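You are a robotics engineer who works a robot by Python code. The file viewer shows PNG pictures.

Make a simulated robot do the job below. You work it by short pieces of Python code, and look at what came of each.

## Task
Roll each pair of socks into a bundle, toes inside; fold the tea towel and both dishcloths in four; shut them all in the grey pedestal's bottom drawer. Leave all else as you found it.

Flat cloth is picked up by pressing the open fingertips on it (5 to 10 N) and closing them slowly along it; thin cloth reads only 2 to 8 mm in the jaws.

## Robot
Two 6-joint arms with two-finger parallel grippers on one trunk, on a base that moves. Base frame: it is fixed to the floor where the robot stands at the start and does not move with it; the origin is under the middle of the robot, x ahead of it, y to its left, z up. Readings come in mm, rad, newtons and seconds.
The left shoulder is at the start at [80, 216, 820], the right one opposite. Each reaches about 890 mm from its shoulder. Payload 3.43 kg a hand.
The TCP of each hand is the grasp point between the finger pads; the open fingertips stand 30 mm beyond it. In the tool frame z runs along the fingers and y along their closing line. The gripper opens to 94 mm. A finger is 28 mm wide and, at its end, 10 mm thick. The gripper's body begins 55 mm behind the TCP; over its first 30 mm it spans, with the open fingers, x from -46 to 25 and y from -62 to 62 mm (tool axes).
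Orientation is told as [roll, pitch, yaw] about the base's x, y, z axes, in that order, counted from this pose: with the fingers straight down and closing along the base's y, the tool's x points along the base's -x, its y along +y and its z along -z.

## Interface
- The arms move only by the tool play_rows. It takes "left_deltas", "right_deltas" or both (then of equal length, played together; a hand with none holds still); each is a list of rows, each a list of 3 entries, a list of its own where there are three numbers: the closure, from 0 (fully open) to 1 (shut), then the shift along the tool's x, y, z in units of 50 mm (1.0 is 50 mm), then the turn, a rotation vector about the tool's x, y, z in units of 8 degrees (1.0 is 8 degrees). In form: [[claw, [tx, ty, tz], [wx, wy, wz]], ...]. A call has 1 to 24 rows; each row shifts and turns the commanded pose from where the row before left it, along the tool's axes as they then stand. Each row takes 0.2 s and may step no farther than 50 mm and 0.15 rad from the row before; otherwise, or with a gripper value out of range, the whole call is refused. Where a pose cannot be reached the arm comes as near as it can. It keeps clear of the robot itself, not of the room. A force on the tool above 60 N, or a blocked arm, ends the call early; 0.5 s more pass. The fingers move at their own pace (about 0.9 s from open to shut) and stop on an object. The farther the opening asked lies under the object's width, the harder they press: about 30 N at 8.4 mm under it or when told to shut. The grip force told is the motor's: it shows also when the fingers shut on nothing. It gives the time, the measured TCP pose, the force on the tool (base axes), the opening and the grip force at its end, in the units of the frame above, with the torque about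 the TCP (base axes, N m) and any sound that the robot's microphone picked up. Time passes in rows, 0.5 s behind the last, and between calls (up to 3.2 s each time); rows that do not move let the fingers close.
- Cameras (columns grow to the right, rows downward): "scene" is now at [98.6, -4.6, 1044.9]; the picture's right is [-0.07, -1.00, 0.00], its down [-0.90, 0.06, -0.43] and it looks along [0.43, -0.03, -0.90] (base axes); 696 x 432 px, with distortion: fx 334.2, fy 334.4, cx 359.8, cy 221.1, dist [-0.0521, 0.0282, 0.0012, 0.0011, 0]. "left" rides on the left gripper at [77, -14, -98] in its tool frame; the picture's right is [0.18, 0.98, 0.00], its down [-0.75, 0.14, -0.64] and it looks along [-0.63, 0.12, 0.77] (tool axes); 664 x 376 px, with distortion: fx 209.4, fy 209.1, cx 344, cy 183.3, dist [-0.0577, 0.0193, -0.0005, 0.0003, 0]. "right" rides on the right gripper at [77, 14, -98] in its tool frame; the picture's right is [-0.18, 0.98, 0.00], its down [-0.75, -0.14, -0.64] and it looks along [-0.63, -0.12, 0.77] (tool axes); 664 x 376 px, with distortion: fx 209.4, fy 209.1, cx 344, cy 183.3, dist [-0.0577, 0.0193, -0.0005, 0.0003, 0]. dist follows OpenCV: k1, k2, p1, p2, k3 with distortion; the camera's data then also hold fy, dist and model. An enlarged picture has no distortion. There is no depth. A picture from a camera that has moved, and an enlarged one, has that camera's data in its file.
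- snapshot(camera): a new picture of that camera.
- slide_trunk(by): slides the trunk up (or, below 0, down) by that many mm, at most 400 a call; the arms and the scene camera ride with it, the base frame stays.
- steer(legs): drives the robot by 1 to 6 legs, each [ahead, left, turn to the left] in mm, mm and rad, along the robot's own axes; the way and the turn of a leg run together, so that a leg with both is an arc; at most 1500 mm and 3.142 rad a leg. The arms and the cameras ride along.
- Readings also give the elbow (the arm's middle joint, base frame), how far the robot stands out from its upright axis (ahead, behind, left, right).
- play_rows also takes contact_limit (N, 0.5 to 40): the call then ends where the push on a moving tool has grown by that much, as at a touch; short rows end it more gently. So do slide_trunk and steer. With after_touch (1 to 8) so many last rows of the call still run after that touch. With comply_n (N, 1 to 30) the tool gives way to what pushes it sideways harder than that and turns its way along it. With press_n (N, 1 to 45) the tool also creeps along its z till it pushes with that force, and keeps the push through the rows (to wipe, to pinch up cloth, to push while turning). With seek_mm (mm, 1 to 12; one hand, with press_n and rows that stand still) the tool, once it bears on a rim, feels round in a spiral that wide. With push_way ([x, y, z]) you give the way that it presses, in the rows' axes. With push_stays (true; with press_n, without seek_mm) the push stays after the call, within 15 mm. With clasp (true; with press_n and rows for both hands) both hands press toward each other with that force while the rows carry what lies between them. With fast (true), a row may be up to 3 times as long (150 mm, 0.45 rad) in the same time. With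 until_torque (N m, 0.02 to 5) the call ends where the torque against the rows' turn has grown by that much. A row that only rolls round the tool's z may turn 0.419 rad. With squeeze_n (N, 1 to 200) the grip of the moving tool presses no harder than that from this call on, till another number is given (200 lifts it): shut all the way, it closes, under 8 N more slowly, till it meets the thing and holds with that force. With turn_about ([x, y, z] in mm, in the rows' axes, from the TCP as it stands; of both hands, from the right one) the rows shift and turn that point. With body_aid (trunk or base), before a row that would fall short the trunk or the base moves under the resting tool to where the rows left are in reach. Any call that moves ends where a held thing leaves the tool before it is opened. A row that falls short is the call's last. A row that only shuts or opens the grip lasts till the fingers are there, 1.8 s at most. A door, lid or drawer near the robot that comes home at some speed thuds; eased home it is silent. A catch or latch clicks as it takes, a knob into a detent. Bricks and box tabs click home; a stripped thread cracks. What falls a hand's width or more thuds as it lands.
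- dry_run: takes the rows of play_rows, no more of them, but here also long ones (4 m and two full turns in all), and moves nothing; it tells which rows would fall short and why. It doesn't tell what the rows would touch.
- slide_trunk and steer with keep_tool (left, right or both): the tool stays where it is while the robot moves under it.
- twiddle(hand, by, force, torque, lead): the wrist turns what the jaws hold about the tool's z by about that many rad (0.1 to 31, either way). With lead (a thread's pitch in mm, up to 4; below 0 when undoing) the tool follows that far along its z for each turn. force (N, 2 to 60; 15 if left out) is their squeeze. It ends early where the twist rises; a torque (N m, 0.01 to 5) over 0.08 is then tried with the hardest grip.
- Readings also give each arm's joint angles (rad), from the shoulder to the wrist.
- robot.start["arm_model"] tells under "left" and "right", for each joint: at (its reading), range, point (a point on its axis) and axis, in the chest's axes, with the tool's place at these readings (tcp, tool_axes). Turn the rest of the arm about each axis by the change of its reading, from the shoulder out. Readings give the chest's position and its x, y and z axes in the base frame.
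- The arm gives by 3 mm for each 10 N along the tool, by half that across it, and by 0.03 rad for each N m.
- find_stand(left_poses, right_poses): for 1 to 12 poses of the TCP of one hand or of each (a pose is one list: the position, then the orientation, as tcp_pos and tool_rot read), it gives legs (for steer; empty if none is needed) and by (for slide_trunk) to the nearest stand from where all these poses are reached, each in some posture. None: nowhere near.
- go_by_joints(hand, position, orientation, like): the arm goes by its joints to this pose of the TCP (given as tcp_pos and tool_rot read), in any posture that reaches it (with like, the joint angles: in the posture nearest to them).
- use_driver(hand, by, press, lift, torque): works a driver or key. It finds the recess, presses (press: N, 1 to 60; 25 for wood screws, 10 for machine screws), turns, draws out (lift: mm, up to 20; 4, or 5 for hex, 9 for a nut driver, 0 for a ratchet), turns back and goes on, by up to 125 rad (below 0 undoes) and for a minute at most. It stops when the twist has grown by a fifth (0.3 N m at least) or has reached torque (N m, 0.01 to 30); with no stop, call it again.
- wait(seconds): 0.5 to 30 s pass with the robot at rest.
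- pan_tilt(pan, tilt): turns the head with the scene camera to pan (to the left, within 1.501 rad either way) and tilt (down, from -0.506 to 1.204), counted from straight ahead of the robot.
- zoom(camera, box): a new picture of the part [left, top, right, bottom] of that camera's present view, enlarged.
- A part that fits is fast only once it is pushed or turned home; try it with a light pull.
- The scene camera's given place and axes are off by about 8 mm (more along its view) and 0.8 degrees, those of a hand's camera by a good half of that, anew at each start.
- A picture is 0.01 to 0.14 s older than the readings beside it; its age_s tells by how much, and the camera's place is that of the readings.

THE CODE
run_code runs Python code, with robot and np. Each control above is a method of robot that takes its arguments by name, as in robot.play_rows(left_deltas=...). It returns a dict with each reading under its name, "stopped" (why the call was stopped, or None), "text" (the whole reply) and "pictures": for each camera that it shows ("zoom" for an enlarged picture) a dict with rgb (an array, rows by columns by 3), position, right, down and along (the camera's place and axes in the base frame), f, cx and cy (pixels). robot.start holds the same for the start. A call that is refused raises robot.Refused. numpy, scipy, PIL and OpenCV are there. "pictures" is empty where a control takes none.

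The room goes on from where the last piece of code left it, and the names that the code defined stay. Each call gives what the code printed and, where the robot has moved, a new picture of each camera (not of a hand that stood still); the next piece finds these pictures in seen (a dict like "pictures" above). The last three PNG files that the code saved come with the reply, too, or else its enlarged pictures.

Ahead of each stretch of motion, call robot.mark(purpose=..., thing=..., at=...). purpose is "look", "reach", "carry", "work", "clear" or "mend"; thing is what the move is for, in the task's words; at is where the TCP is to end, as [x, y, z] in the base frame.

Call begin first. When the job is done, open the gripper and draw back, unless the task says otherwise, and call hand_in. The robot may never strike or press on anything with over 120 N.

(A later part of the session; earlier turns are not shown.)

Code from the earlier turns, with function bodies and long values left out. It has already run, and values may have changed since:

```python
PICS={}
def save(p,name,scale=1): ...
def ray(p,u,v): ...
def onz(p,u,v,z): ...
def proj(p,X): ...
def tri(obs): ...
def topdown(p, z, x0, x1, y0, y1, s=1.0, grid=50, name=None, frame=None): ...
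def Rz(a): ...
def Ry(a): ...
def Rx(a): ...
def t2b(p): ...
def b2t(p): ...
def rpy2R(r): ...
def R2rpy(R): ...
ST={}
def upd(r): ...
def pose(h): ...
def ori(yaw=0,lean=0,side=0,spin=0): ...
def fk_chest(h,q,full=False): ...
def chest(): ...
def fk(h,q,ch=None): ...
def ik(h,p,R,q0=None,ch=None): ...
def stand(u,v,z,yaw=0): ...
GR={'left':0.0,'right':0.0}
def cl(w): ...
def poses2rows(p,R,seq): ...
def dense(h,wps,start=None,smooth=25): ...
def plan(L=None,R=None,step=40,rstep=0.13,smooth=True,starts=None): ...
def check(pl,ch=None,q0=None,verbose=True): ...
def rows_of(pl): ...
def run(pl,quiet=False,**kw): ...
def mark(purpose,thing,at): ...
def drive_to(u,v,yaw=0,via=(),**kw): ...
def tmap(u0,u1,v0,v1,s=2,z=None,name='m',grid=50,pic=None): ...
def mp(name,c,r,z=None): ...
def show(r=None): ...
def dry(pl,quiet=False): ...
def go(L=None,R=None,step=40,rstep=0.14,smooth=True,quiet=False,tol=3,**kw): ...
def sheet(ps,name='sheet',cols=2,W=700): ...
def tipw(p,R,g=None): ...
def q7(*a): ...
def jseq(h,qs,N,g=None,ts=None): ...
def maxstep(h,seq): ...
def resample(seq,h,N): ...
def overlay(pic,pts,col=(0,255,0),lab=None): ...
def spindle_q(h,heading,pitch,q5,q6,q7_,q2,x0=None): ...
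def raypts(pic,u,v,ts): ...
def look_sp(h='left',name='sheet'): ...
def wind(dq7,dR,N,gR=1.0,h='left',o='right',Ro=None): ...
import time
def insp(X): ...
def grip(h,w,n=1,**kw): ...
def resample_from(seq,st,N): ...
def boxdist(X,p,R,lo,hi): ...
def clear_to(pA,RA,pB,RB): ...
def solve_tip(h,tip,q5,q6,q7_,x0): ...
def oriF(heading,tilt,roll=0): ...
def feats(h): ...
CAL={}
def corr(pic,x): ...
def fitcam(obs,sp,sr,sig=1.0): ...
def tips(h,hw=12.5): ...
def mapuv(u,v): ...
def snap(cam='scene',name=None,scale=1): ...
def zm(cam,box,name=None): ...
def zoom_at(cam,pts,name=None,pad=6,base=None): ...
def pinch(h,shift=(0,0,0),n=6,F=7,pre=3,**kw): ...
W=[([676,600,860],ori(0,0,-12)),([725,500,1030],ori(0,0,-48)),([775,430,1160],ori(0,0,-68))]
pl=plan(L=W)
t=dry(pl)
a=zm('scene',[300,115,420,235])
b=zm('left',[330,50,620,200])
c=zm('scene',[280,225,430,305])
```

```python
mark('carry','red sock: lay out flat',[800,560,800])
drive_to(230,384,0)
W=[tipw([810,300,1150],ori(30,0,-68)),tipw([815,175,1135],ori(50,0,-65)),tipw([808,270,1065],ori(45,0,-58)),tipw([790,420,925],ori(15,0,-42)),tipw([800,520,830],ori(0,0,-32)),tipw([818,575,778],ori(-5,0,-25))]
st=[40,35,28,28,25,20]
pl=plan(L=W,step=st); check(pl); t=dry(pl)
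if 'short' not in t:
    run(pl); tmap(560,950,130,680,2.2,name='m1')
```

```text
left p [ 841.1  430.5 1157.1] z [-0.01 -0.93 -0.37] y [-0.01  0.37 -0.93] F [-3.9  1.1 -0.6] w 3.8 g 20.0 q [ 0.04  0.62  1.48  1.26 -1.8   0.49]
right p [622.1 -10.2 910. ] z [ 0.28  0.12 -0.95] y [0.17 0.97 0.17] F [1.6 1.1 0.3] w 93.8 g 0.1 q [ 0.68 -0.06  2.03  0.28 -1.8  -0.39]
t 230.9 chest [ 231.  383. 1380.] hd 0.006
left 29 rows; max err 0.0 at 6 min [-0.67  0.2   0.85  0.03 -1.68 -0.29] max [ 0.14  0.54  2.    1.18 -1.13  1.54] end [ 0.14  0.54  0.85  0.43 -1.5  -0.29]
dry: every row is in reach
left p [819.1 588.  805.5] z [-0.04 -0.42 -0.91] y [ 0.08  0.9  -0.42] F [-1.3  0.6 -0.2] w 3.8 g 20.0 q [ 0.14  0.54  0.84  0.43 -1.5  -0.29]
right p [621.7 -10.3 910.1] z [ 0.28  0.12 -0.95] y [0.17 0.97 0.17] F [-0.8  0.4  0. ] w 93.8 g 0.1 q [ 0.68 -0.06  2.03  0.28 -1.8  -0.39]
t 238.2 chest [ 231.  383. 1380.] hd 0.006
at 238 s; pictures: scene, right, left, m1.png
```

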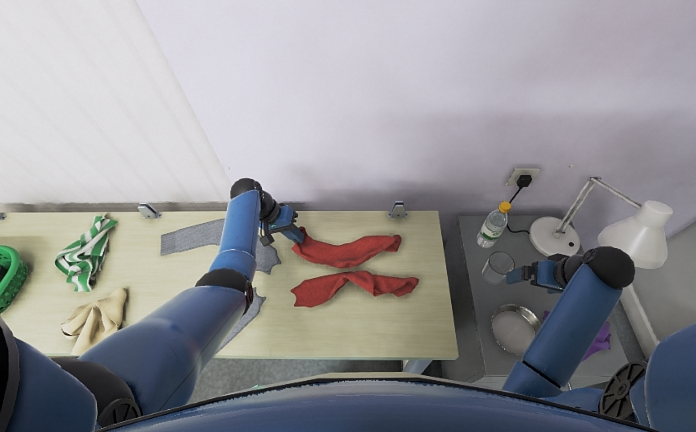

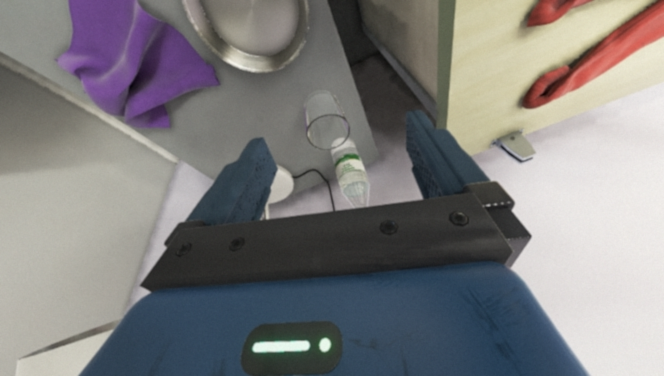

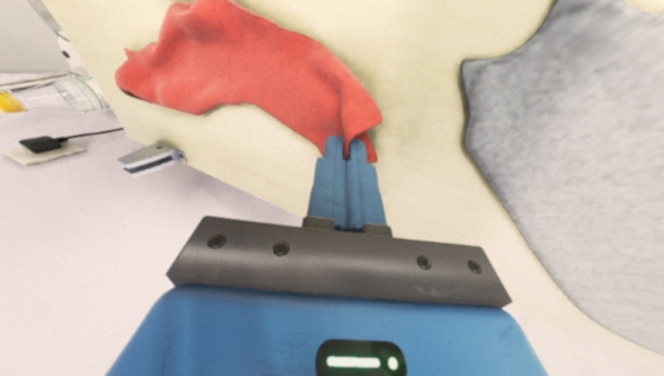

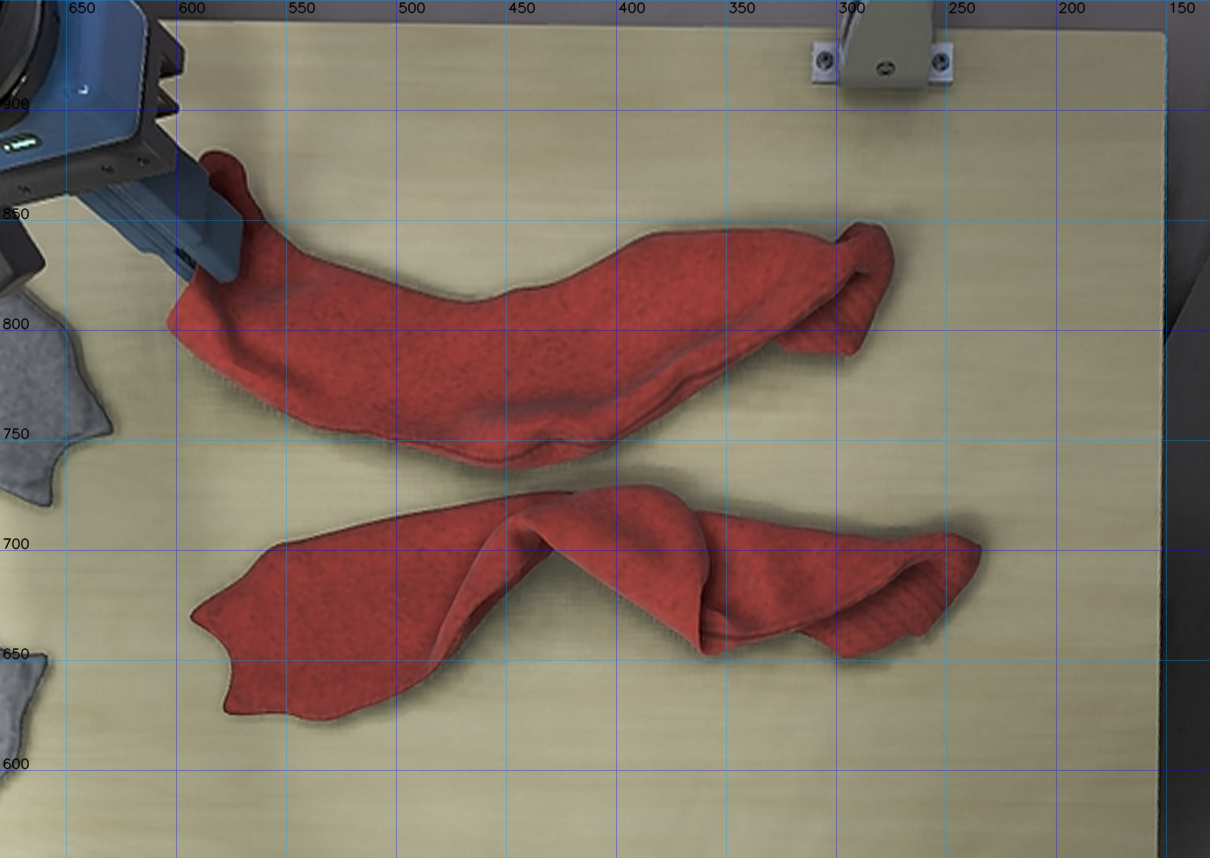

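```python
pL,RL=pose('left')
W=[(pL+[0,0,-6],RL,cl(30)),(pL+[0,8,-5],RL,cl(34)),(pL+[4,34,4],RL,cl(34)),([760,600,860],ori(0,0,-8),cl(45)),([662,556,840],ori(-5),cl(48)),([660,552,795],ori(-5),cl(48))]
st=[3,4,14,35,35,20]
mark('reach','other red sock, toe',[660,552,783])
go(L=W,step=st)
tmap(560,950,330,680,2.2,name='m1'); tmap(580,880,400,650,2.5,name='ml',pic=snap('left'),z=753);
```

```text
left p [659.8 550.9 794.3] z [ 0.  0. -1.] y [0.09 1.   0.  ] F [-0.7  0.   2. ] w 47.9 g 0.1 q [-0.14 -0.01  1.64 -0.   -1.63  0.05]
right p [621.5 -10.4 910.2] z [ 0.28  0.12 -0.95] y [0.17 0.97 0.17] F [-0.6  0.3 -0.4] w 93.8 g 0.1 q [ 0.68 -0.06  2.03  0.28 -1.8  -0.39]
t 241.4 chest [ 231.  383. 1380.] hd 0.006
at 241 s; pictures: scene, left, m1.png, ml.png
```

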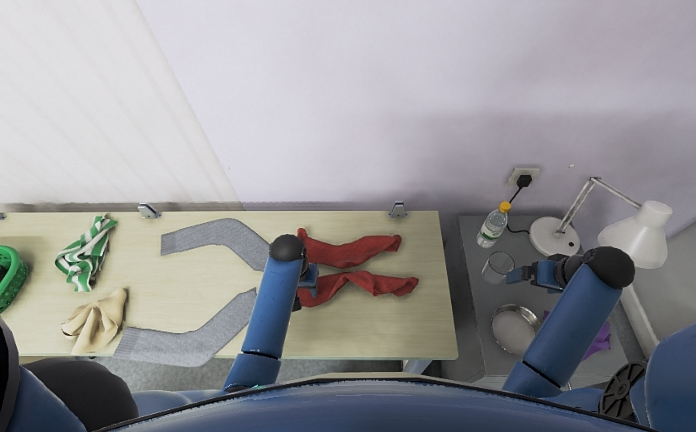

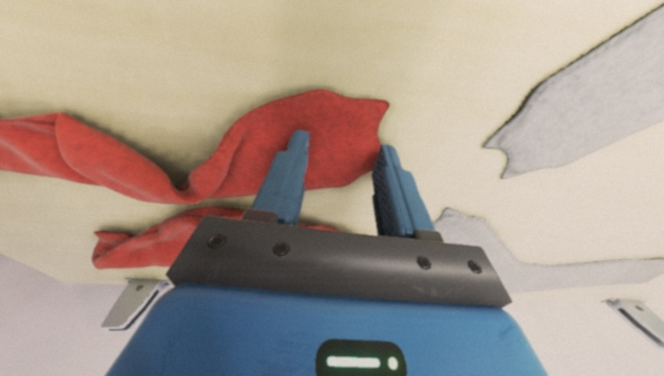

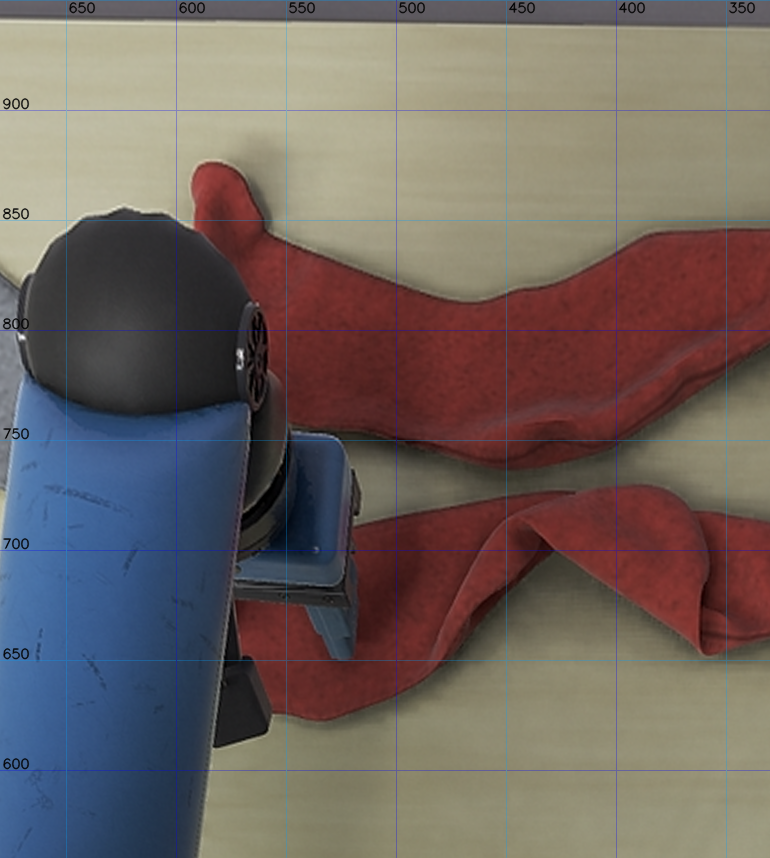

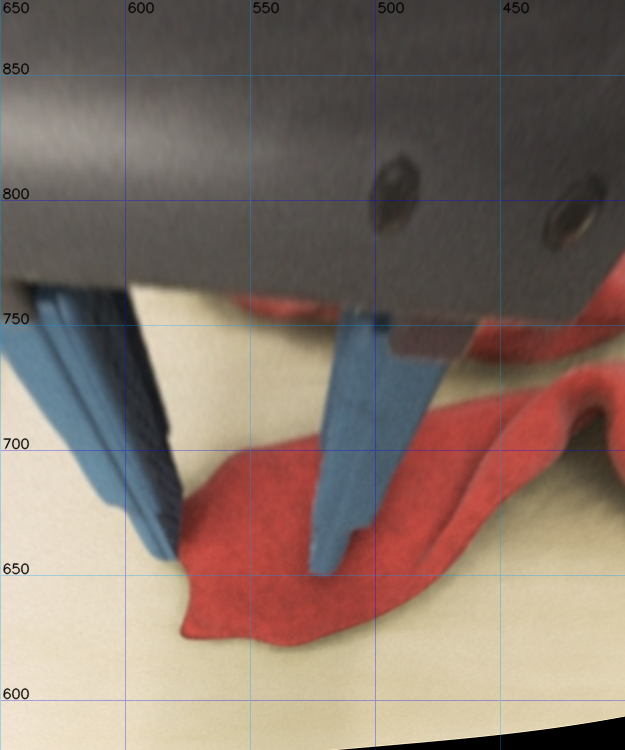

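```python
pinch('left',(0,-5,-8))
W=[([668,535,860],ori(-4,0,-14)),([725,450,1030],ori(0,0,-48)),([770,380,1170],ori(0,0,-68))]
mark('mend','other red sock: lift',W[-1][0]); go(L=W)
time.sleep(0)
a=zm('scene',[290,100,440,260]); b=zm('left',[330,20,660,230]); c=snap('right'); sheet([a,b,c])
```

```text
pinch left [659.3 546.3 783.9] w 0.0 g 21.0 F [-0.4 -1.1  2.5] 
left p [ 769.8  380.3 1170.5] z [-0.01 -0.93 -0.37] y [-0.    0.37 -0.93] F [-2.5  1.1  0.8] w 0.0 g 20.7 q [-0.07  0.46  1.8   1.24 -1.77  0.68]
right p [621.4 -10.2 910.2] z [ 0.28  0.12 -0.95] y [0.17 0.97 0.17] F [-1.3 -0.5 -0.6] w 93.8 g 0.1 q [ 0.68 -0.06  2.03  0.28 -1.8  -0.39]
t 247.0 chest [ 231.  383. 1380.] hd 0.006
cell 696 434 [(696, 434), (664, 377), (664, 376)]
at 247 s; pictures: scene, left, sheet.png
```

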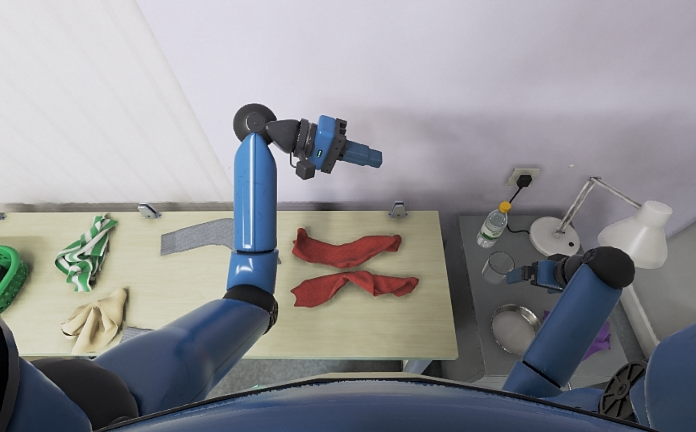

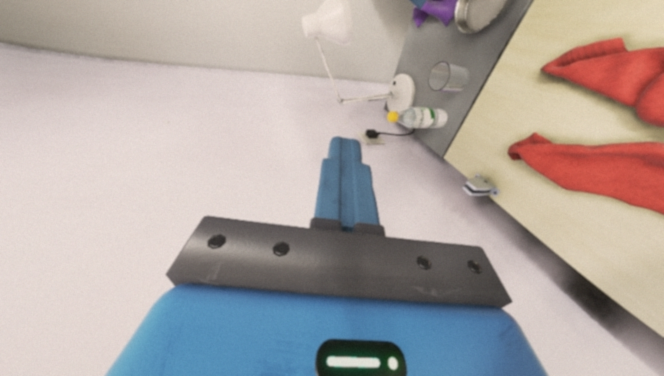

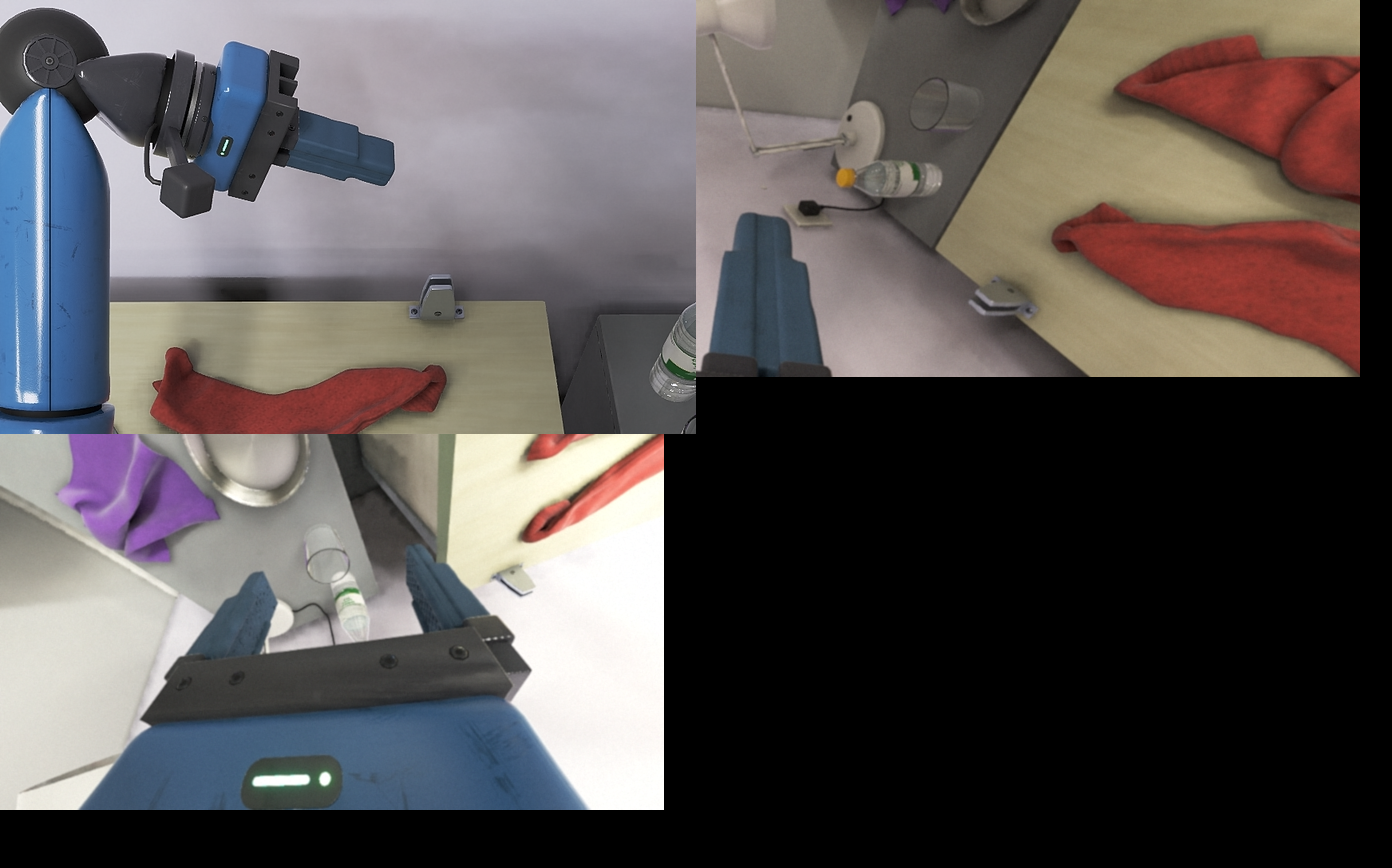

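```python
def pinch(h,n=6,F=8,pre=3,**kw):
    p,R=pose(h); g0=GR[h]
    rows=[[g0,[0,0,0],[0,0,0]]]*pre+[[float(g0+(1-g0)*(i+1)/n),[0,0,0],[0,0,0]] for i in range(n)]+[[1.0,[0,0,0],[0,0,0]]]
    r=upd(robot.play_rows(**{h+'_deltas':rows},press_n=F,**kw)); GR[h]=1.0
    print('pinch',h,pose(h)[0].round(1),'w',ST[h+'_grip_width'],'g',ST[h+'_finger_force'],'F',b2t(ST[h+'_ft_force']).round(1),r.get('stopped') or ''); return ST[h+'_grip_width']>1.0
mark('mend','other red sock, toe',[660,546,783])
go(L=[([725,450,1030],ori(0,0,-48),cl(48)),([662,540,850],ori(-5,0,-6),cl(48)),([660,546,800],ori(-5),cl(48)),([660,546,782.5],ori(-5),cl(48))],step=[45,45,25,9])
if pinch('left'):
    W=[([668,535,860],ori(-4,0,-14)),([725,450,1030],ori(0,0,-48)),([770,380,1170],ori(0,0,-68))]
    mark('mend','other red sock: lift',W[-1][0]); go(L=W)
```

```text
left p [661.7 546.1 782.9] z [ 0. -0. -1.] y [0.09 1.   0.  ] F [-0.5  1.2 -0.1] w 47.9 g 0.1 q [-0.15  0.    1.59  0.   -1.59  0.06]
right p [621.3 -10.4 910.3] z [ 0.28  0.12 -0.95] y [0.17 0.97 0.17] F [-1.   0.6 -0.2] w 93.8 g 0.0 q [ 0.68 -0.06  2.03  0.28 -1.8  -0.39]
t 250.0 chest [ 230.  383. 1380.] hd 0.006
pinch left [661.7 545.3 782.4] w 3.8 g 29.8 F [0.9 1.4 7.7] 
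left p [ 771.4  380.  1166.2] z [ 0.   -0.93 -0.38] y [-0.    0.38 -0.93] F [-2.9  0.7 -1.3] w 3.6 g 29.4 q [-0.07  0.46  1.8   1.23 -1.77  0.67]
right p [621.7 -10.7 909.9] z [ 0.28  0.12 -0.95] y [0.17 0.97 0.17] F [-0.9  0.3 -0.1] w 93.8 g 0.1 q [ 0.68 -0.06  2.03  0.28 -1.8  -0.39]
t 256.3 chest [ 231.  383. 1380.] hd 0.006
at 256 s; pictures: scene, left
```

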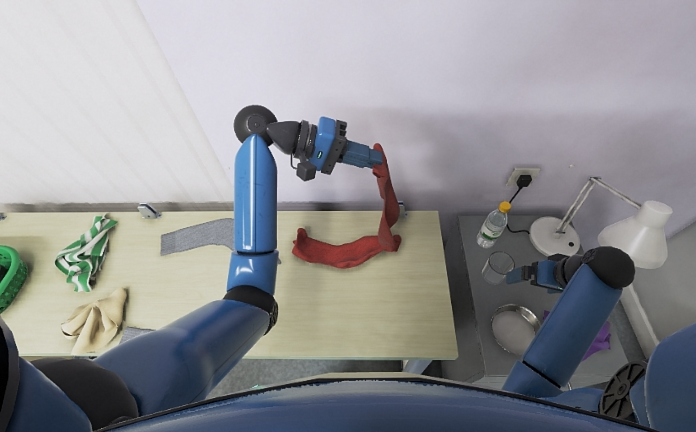

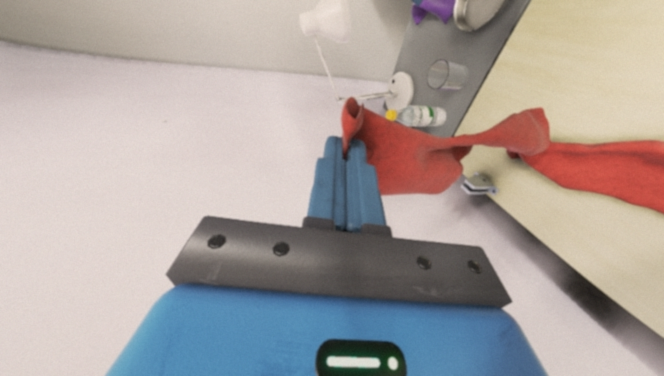

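```python
a=zm('scene',[320,120,440,260]); b=zm('left',[330,20,660,230]); c=snap('right'); sheet([a,b,c])
```

```text
cell 696 434 [(696, 434), (664, 377), (664, 376)]
at 259 s; pictures: sheet.png
```

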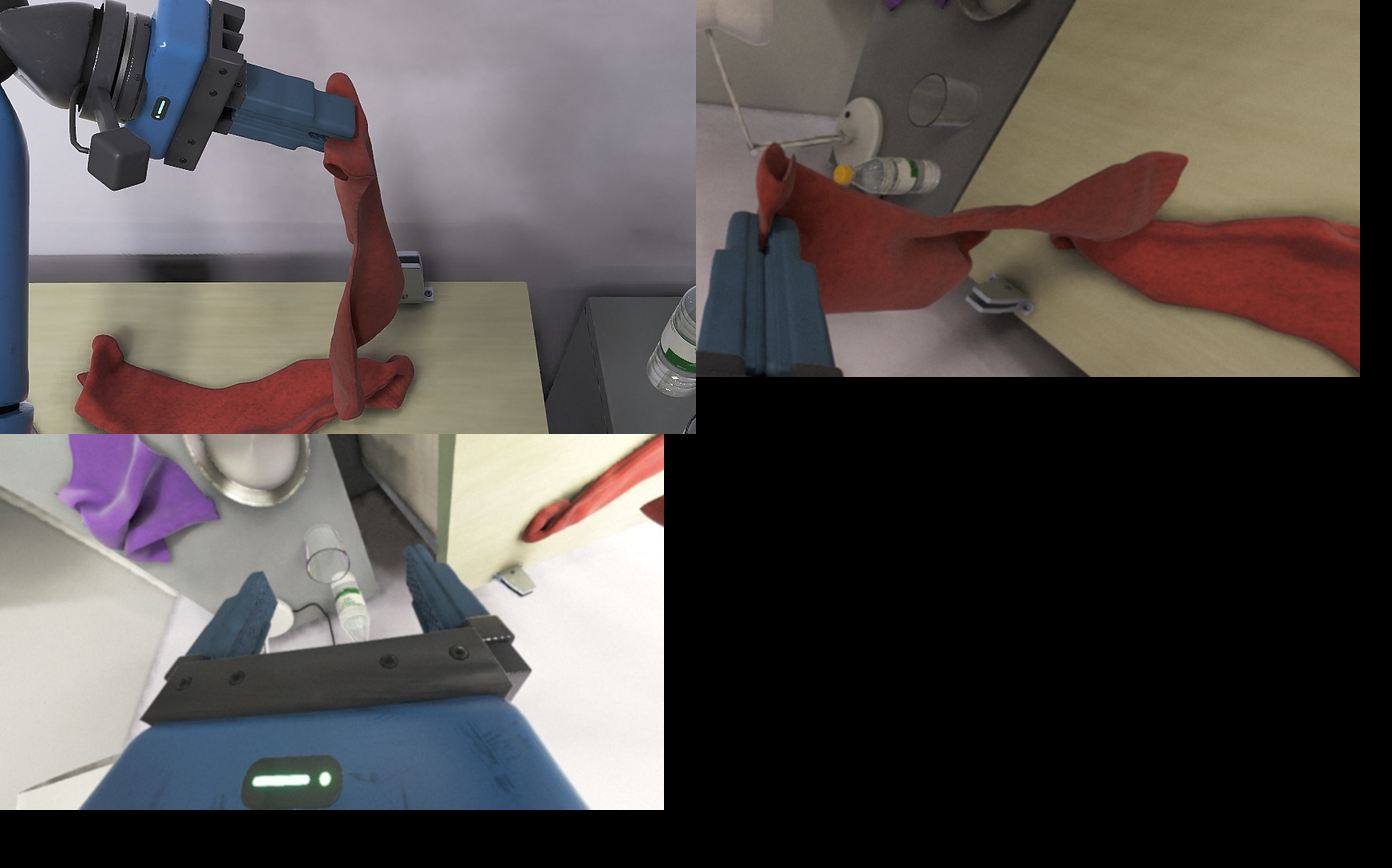

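```python
W=[tipw([785,290,1165],ori(5,0,-66,80)),tipw([795,205,1150],ori(10,0,-62,160)),tipw([798,195,1135],ori(12,0,-60,180)),tipw([795,285,1062],ori(10,0,-52,180)),tipw([778,425,925],ori(8,0,-32,180)),tipw([790,520,832],ori(10,0,-16,180)),tipw([812,570,786],ori(14,0,-6,180))]
st=[40,40,35,28,28,25,20]
pl=plan(L=W,step=st,rstep=0.145); check(pl); t=dry(pl)
if 'short' not in t:
    mark('carry','red sock onto its mate',W[-1][0])
    run(pl); tmap(560,950,130,680,2.2,name='m1')
```

```text
left 41 rows; max err 0.0 at 40 min [-0.42  0.3   1.14  0.1  -1.76 -2.9 ] max [-0.01  0.54  1.81  1.21 -1.48  0.53] end [-0.01  0.41  1.14  0.1  -1.52 -2.89]
dry: every row is in reach
left p [810.7 571.9 814.8] z [ 0.03 -0.11 -0.99] y [ 0.24 -0.96  0.11] F [-1.4  1.6  1.5] w 3.4 g 29.3 q [-0.01  0.41  1.14  0.11 -1.52 -2.9 ]
right p [621.4 -10.4 910.2] z [ 0.28  0.12 -0.95] y [0.17 0.97 0.17] F [-0.4  0.6  0.1] w 93.8 g 0.0 q [ 0.68 -0.06  2.03  0.28 -1.8  -0.39]
t 269.2 chest [ 230.  383. 1380.] hd 0.006
at 269 s; pictures: scene, left, m1.png
```

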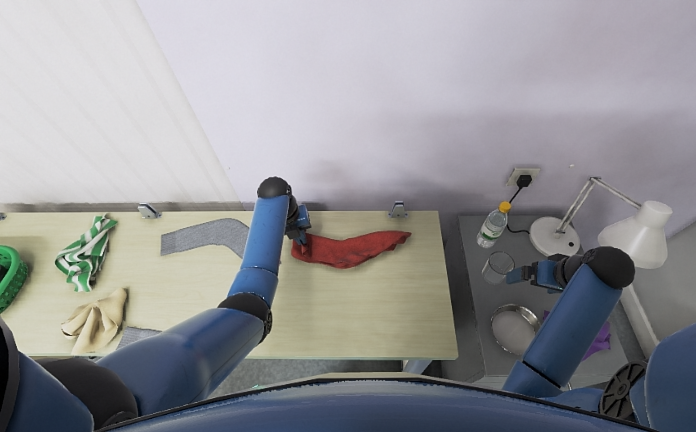

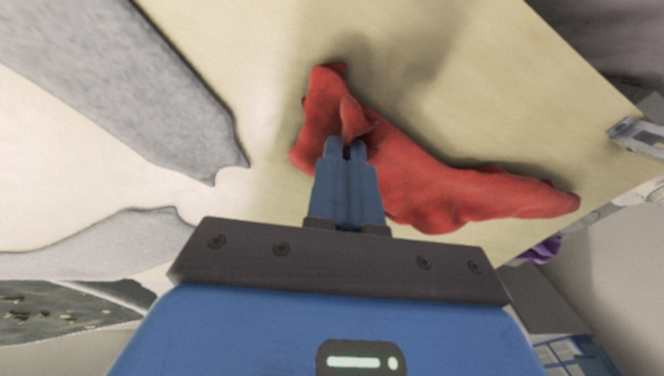

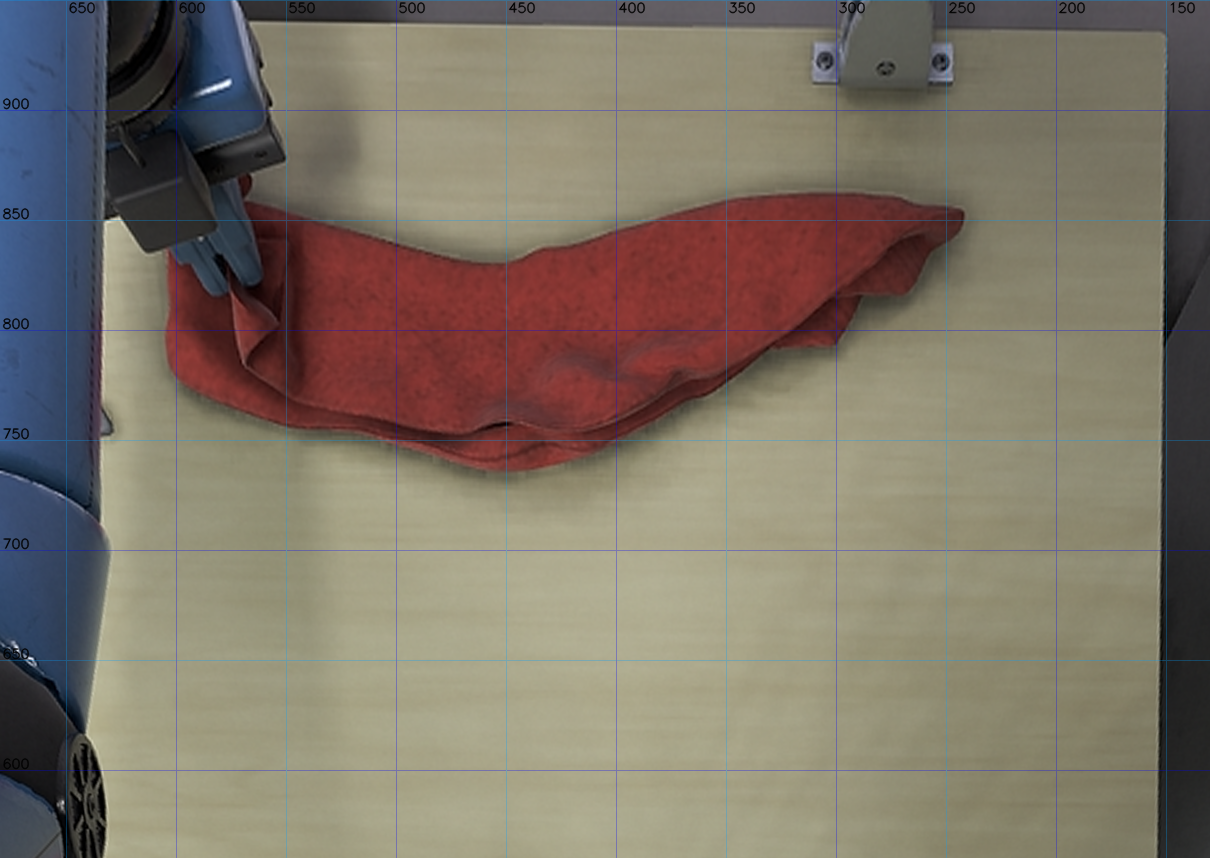

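```python
PICS['stoolL']=snap('left')
pL,RL=pose('left')
W=[(pL+[-3,14,-14],RL,1.0),(pL+[-3,14,-16],RL,cl(28)),(pL+[-3,12,-12],RL,cl(30)),([806,584,860],ori(20,0,0,170),cl(40)),([800,585,900],ori(80),cl(55)),([800,585,905],ori(-8),cl(60))]
st=[10,1,2,25,35,35]
pl=plan(L=W,step=st,rstep=0.148); check(pl); t=dry(pl)
```

```text
left 35 rows; max err 256.0 at 21 min [-0.42  0.06  1.09 -2.86 -1.73 -3.  ] max [ 0.08  0.41  1.46  0.11  1.88 -1.56] end [ 0.04  0.4   1.46 -2.86  1.88 -3.  ]
dry: left hand would fall short: row 9, 10, 11, 12, 13, 14, 15, 16, 17, 18, 19, 20, 21, 22, 23 (row 9: joint 6 at its end (1 is at the shoulder); short by 4.0 mm and 0.192 rad; another posture of the arm reaches the last pose; with body_aid the robot looks for a place from which the rows are in reach)
at 269 s; pictures: scene
```

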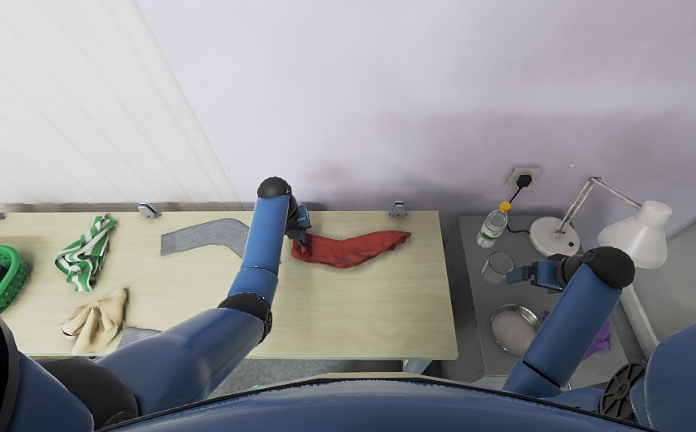

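```python
W=[(pL+[-3,14,-14],RL,1.0),(pL+[-3,14,-16],RL,cl(28)),(pL+[-3,12,-12],RL,cl(30)),([806,584,860],ori(-155),cl(40)),([800,585,895],ori(-85),cl(55)),([800,585,905],ori(-8),cl(60))]
mark('clear','red sock, toe',W[-1][0])
go(L=W,step=st,rstep=0.148,quiet=True)
mark('reach','both red toes',[808,585,783])
show(upd(robot.slide_trunk(by=-70)))
tmap(700,920,430,680,3.5,name='ml',pic=snap('left'),z=758); tmap(560,950,130,680,2.2,name='m1');
```

```text
left p [800.7 584.7 836. ] z [ 0.    0.01 -1.  ] y [0.14 0.99 0.01] F [2.  1.8 0. ] w 59.5 g 0.0 q [-0.04  0.4   1.44 -0.01 -1.84 -0.11]
right p [621.4 -10.6 840.6] z [ 0.28  0.12 -0.95] y [0.17 0.97 0.17] F [1.7 1.8 0.6] w 93.8 g 0.0 q [ 0.68 -0.06  2.03  0.28 -1.81 -0.39]
t 276.5 chest [ 231.  383. 1310.] hd 0.006
at 277 s; pictures: scene, right, left, ml.png, m1.png
```

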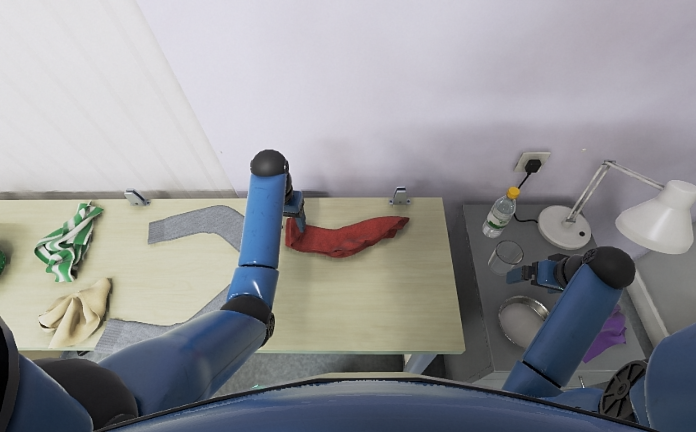

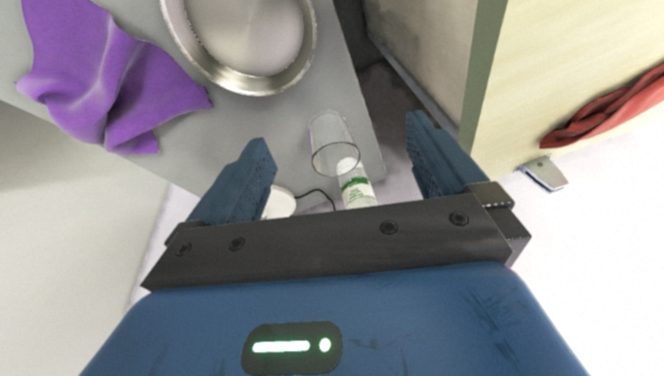

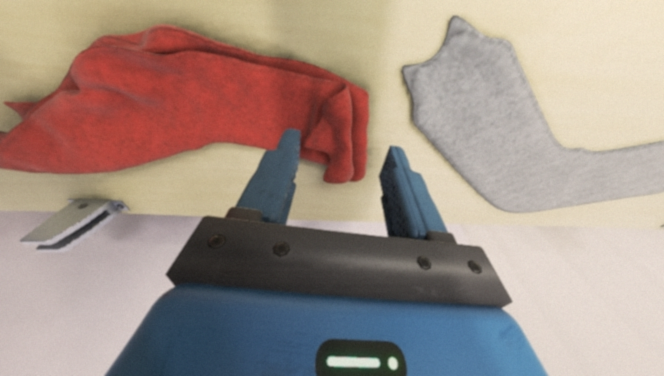

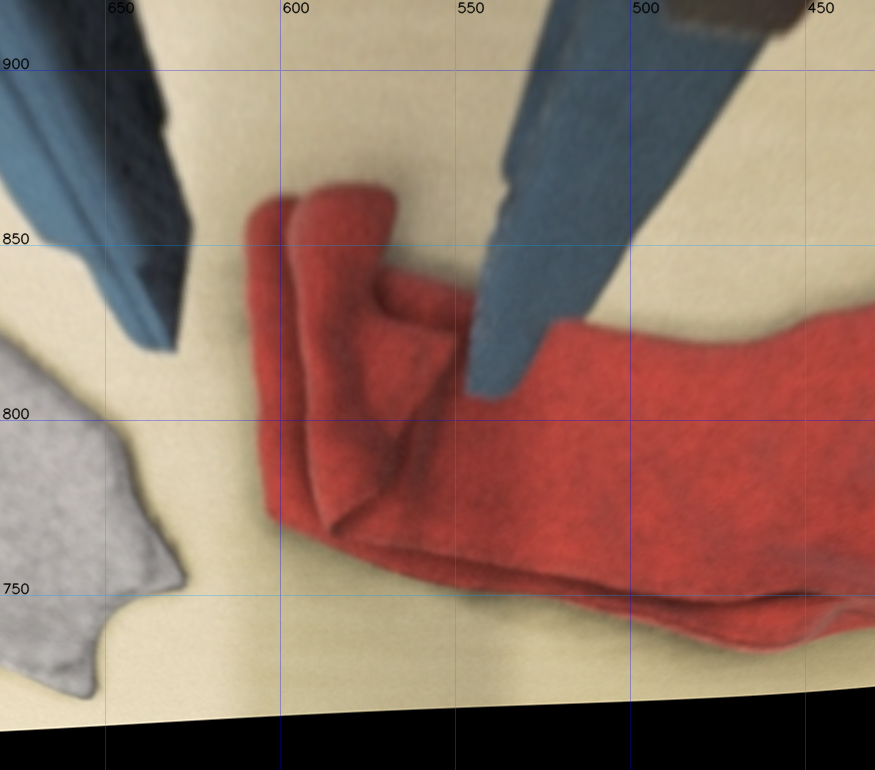

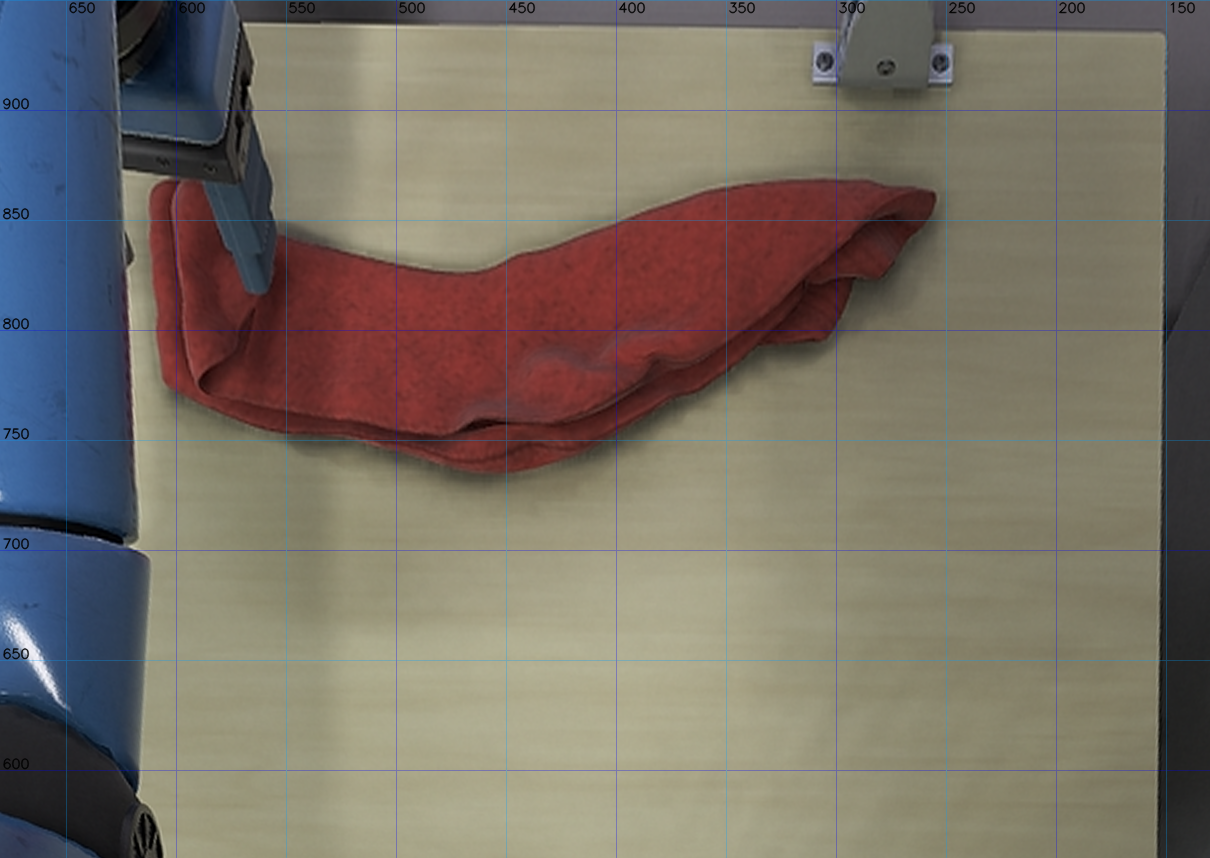

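```python
Rg=ori(-4,0,-4)
go(L=[tipw([809,583,772],Rg,cl(66)),tipw([810,582,757],Rg,cl(66))],step=[18,8],quiet=True)
pinch('left',n=7,F=6)
sheet([zm('left',[200,20,500,190]),zm('scene',[270,195,420,275])])
```

```text
pinch left [809.7 582.7 783.8] w 8.8 g 21.9 F [-1.9 -0.7  5.4] 
cell 696 434 [(664, 377), (696, 434)]
at 282 s; pictures: scene, left, sheet.png
```

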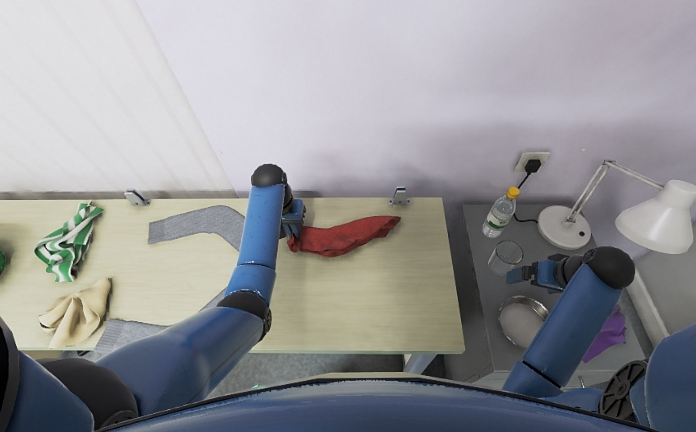

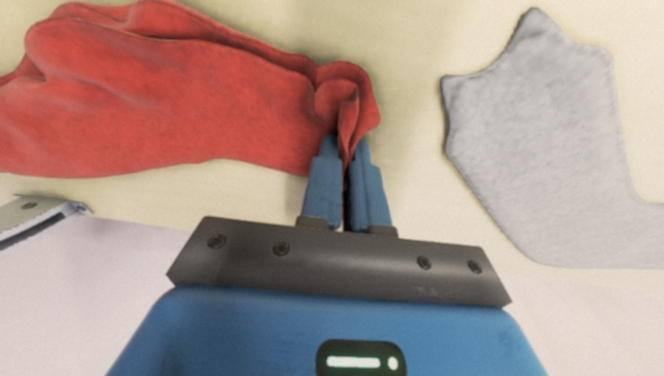

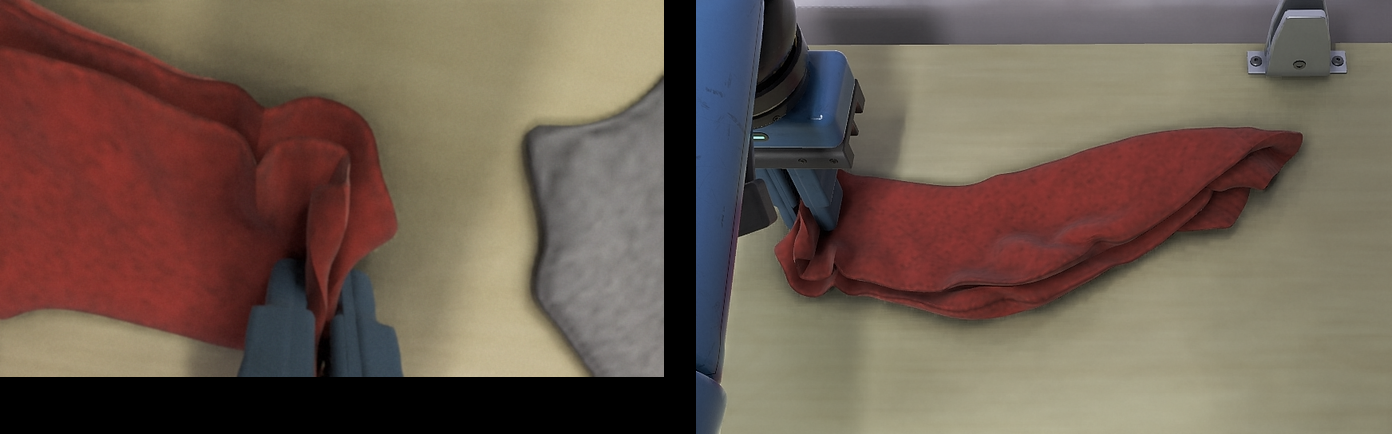

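```python
import inspect
print(pose('left'), pose('right'))
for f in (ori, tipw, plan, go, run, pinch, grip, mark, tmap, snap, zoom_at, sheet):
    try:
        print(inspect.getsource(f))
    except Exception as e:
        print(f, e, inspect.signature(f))
```

```text
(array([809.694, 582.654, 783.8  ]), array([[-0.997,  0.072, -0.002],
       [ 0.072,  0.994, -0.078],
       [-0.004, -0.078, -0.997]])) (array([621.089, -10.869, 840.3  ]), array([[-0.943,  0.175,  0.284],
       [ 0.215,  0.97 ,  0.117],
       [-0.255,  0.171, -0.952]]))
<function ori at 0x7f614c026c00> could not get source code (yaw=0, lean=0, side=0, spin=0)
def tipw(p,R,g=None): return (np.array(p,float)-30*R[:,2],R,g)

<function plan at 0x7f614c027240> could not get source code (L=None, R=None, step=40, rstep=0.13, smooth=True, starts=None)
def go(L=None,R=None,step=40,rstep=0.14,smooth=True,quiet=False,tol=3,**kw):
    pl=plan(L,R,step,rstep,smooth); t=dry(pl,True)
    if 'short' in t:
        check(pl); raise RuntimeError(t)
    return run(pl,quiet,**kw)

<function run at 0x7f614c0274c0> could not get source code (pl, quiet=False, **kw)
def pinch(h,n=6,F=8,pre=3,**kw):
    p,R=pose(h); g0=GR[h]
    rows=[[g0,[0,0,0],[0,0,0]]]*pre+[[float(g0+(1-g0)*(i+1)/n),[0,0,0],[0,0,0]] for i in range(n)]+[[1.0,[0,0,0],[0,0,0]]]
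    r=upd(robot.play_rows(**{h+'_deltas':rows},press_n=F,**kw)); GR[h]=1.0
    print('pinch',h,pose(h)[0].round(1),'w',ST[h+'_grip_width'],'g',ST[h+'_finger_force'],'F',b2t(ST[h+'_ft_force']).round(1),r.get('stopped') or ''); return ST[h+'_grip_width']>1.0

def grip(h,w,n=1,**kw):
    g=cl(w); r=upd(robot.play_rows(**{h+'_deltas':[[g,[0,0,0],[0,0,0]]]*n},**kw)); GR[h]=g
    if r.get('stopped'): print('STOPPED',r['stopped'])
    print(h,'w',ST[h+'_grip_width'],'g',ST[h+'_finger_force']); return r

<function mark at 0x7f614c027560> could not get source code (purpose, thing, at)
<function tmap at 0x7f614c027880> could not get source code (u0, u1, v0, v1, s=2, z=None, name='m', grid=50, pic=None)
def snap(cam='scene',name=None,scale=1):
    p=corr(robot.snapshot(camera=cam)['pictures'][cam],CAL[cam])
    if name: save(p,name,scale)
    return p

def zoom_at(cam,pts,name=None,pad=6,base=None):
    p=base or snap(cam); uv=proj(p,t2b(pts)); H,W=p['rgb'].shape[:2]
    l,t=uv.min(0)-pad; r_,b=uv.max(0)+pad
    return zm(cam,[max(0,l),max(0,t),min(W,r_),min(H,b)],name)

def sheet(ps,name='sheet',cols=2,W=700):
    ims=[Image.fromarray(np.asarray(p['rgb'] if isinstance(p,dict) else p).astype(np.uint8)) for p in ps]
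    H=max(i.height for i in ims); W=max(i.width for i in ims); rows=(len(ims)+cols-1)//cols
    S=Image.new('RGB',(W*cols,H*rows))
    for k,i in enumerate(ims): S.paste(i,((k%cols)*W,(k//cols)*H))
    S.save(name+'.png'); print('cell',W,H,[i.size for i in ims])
at 282 s; pictures: none, as the robot has not moved
```

```python
p=snap('scene','s',2)
z=zoom_at('scene',[(700,230,750),(900,230,750),(700,680,750),(900,680,750)],'z')
tmap(700,920,230,680,3,name='m',pic=z)
```

```text
at 282 s; pictures: s.png, z.png, m.png
```

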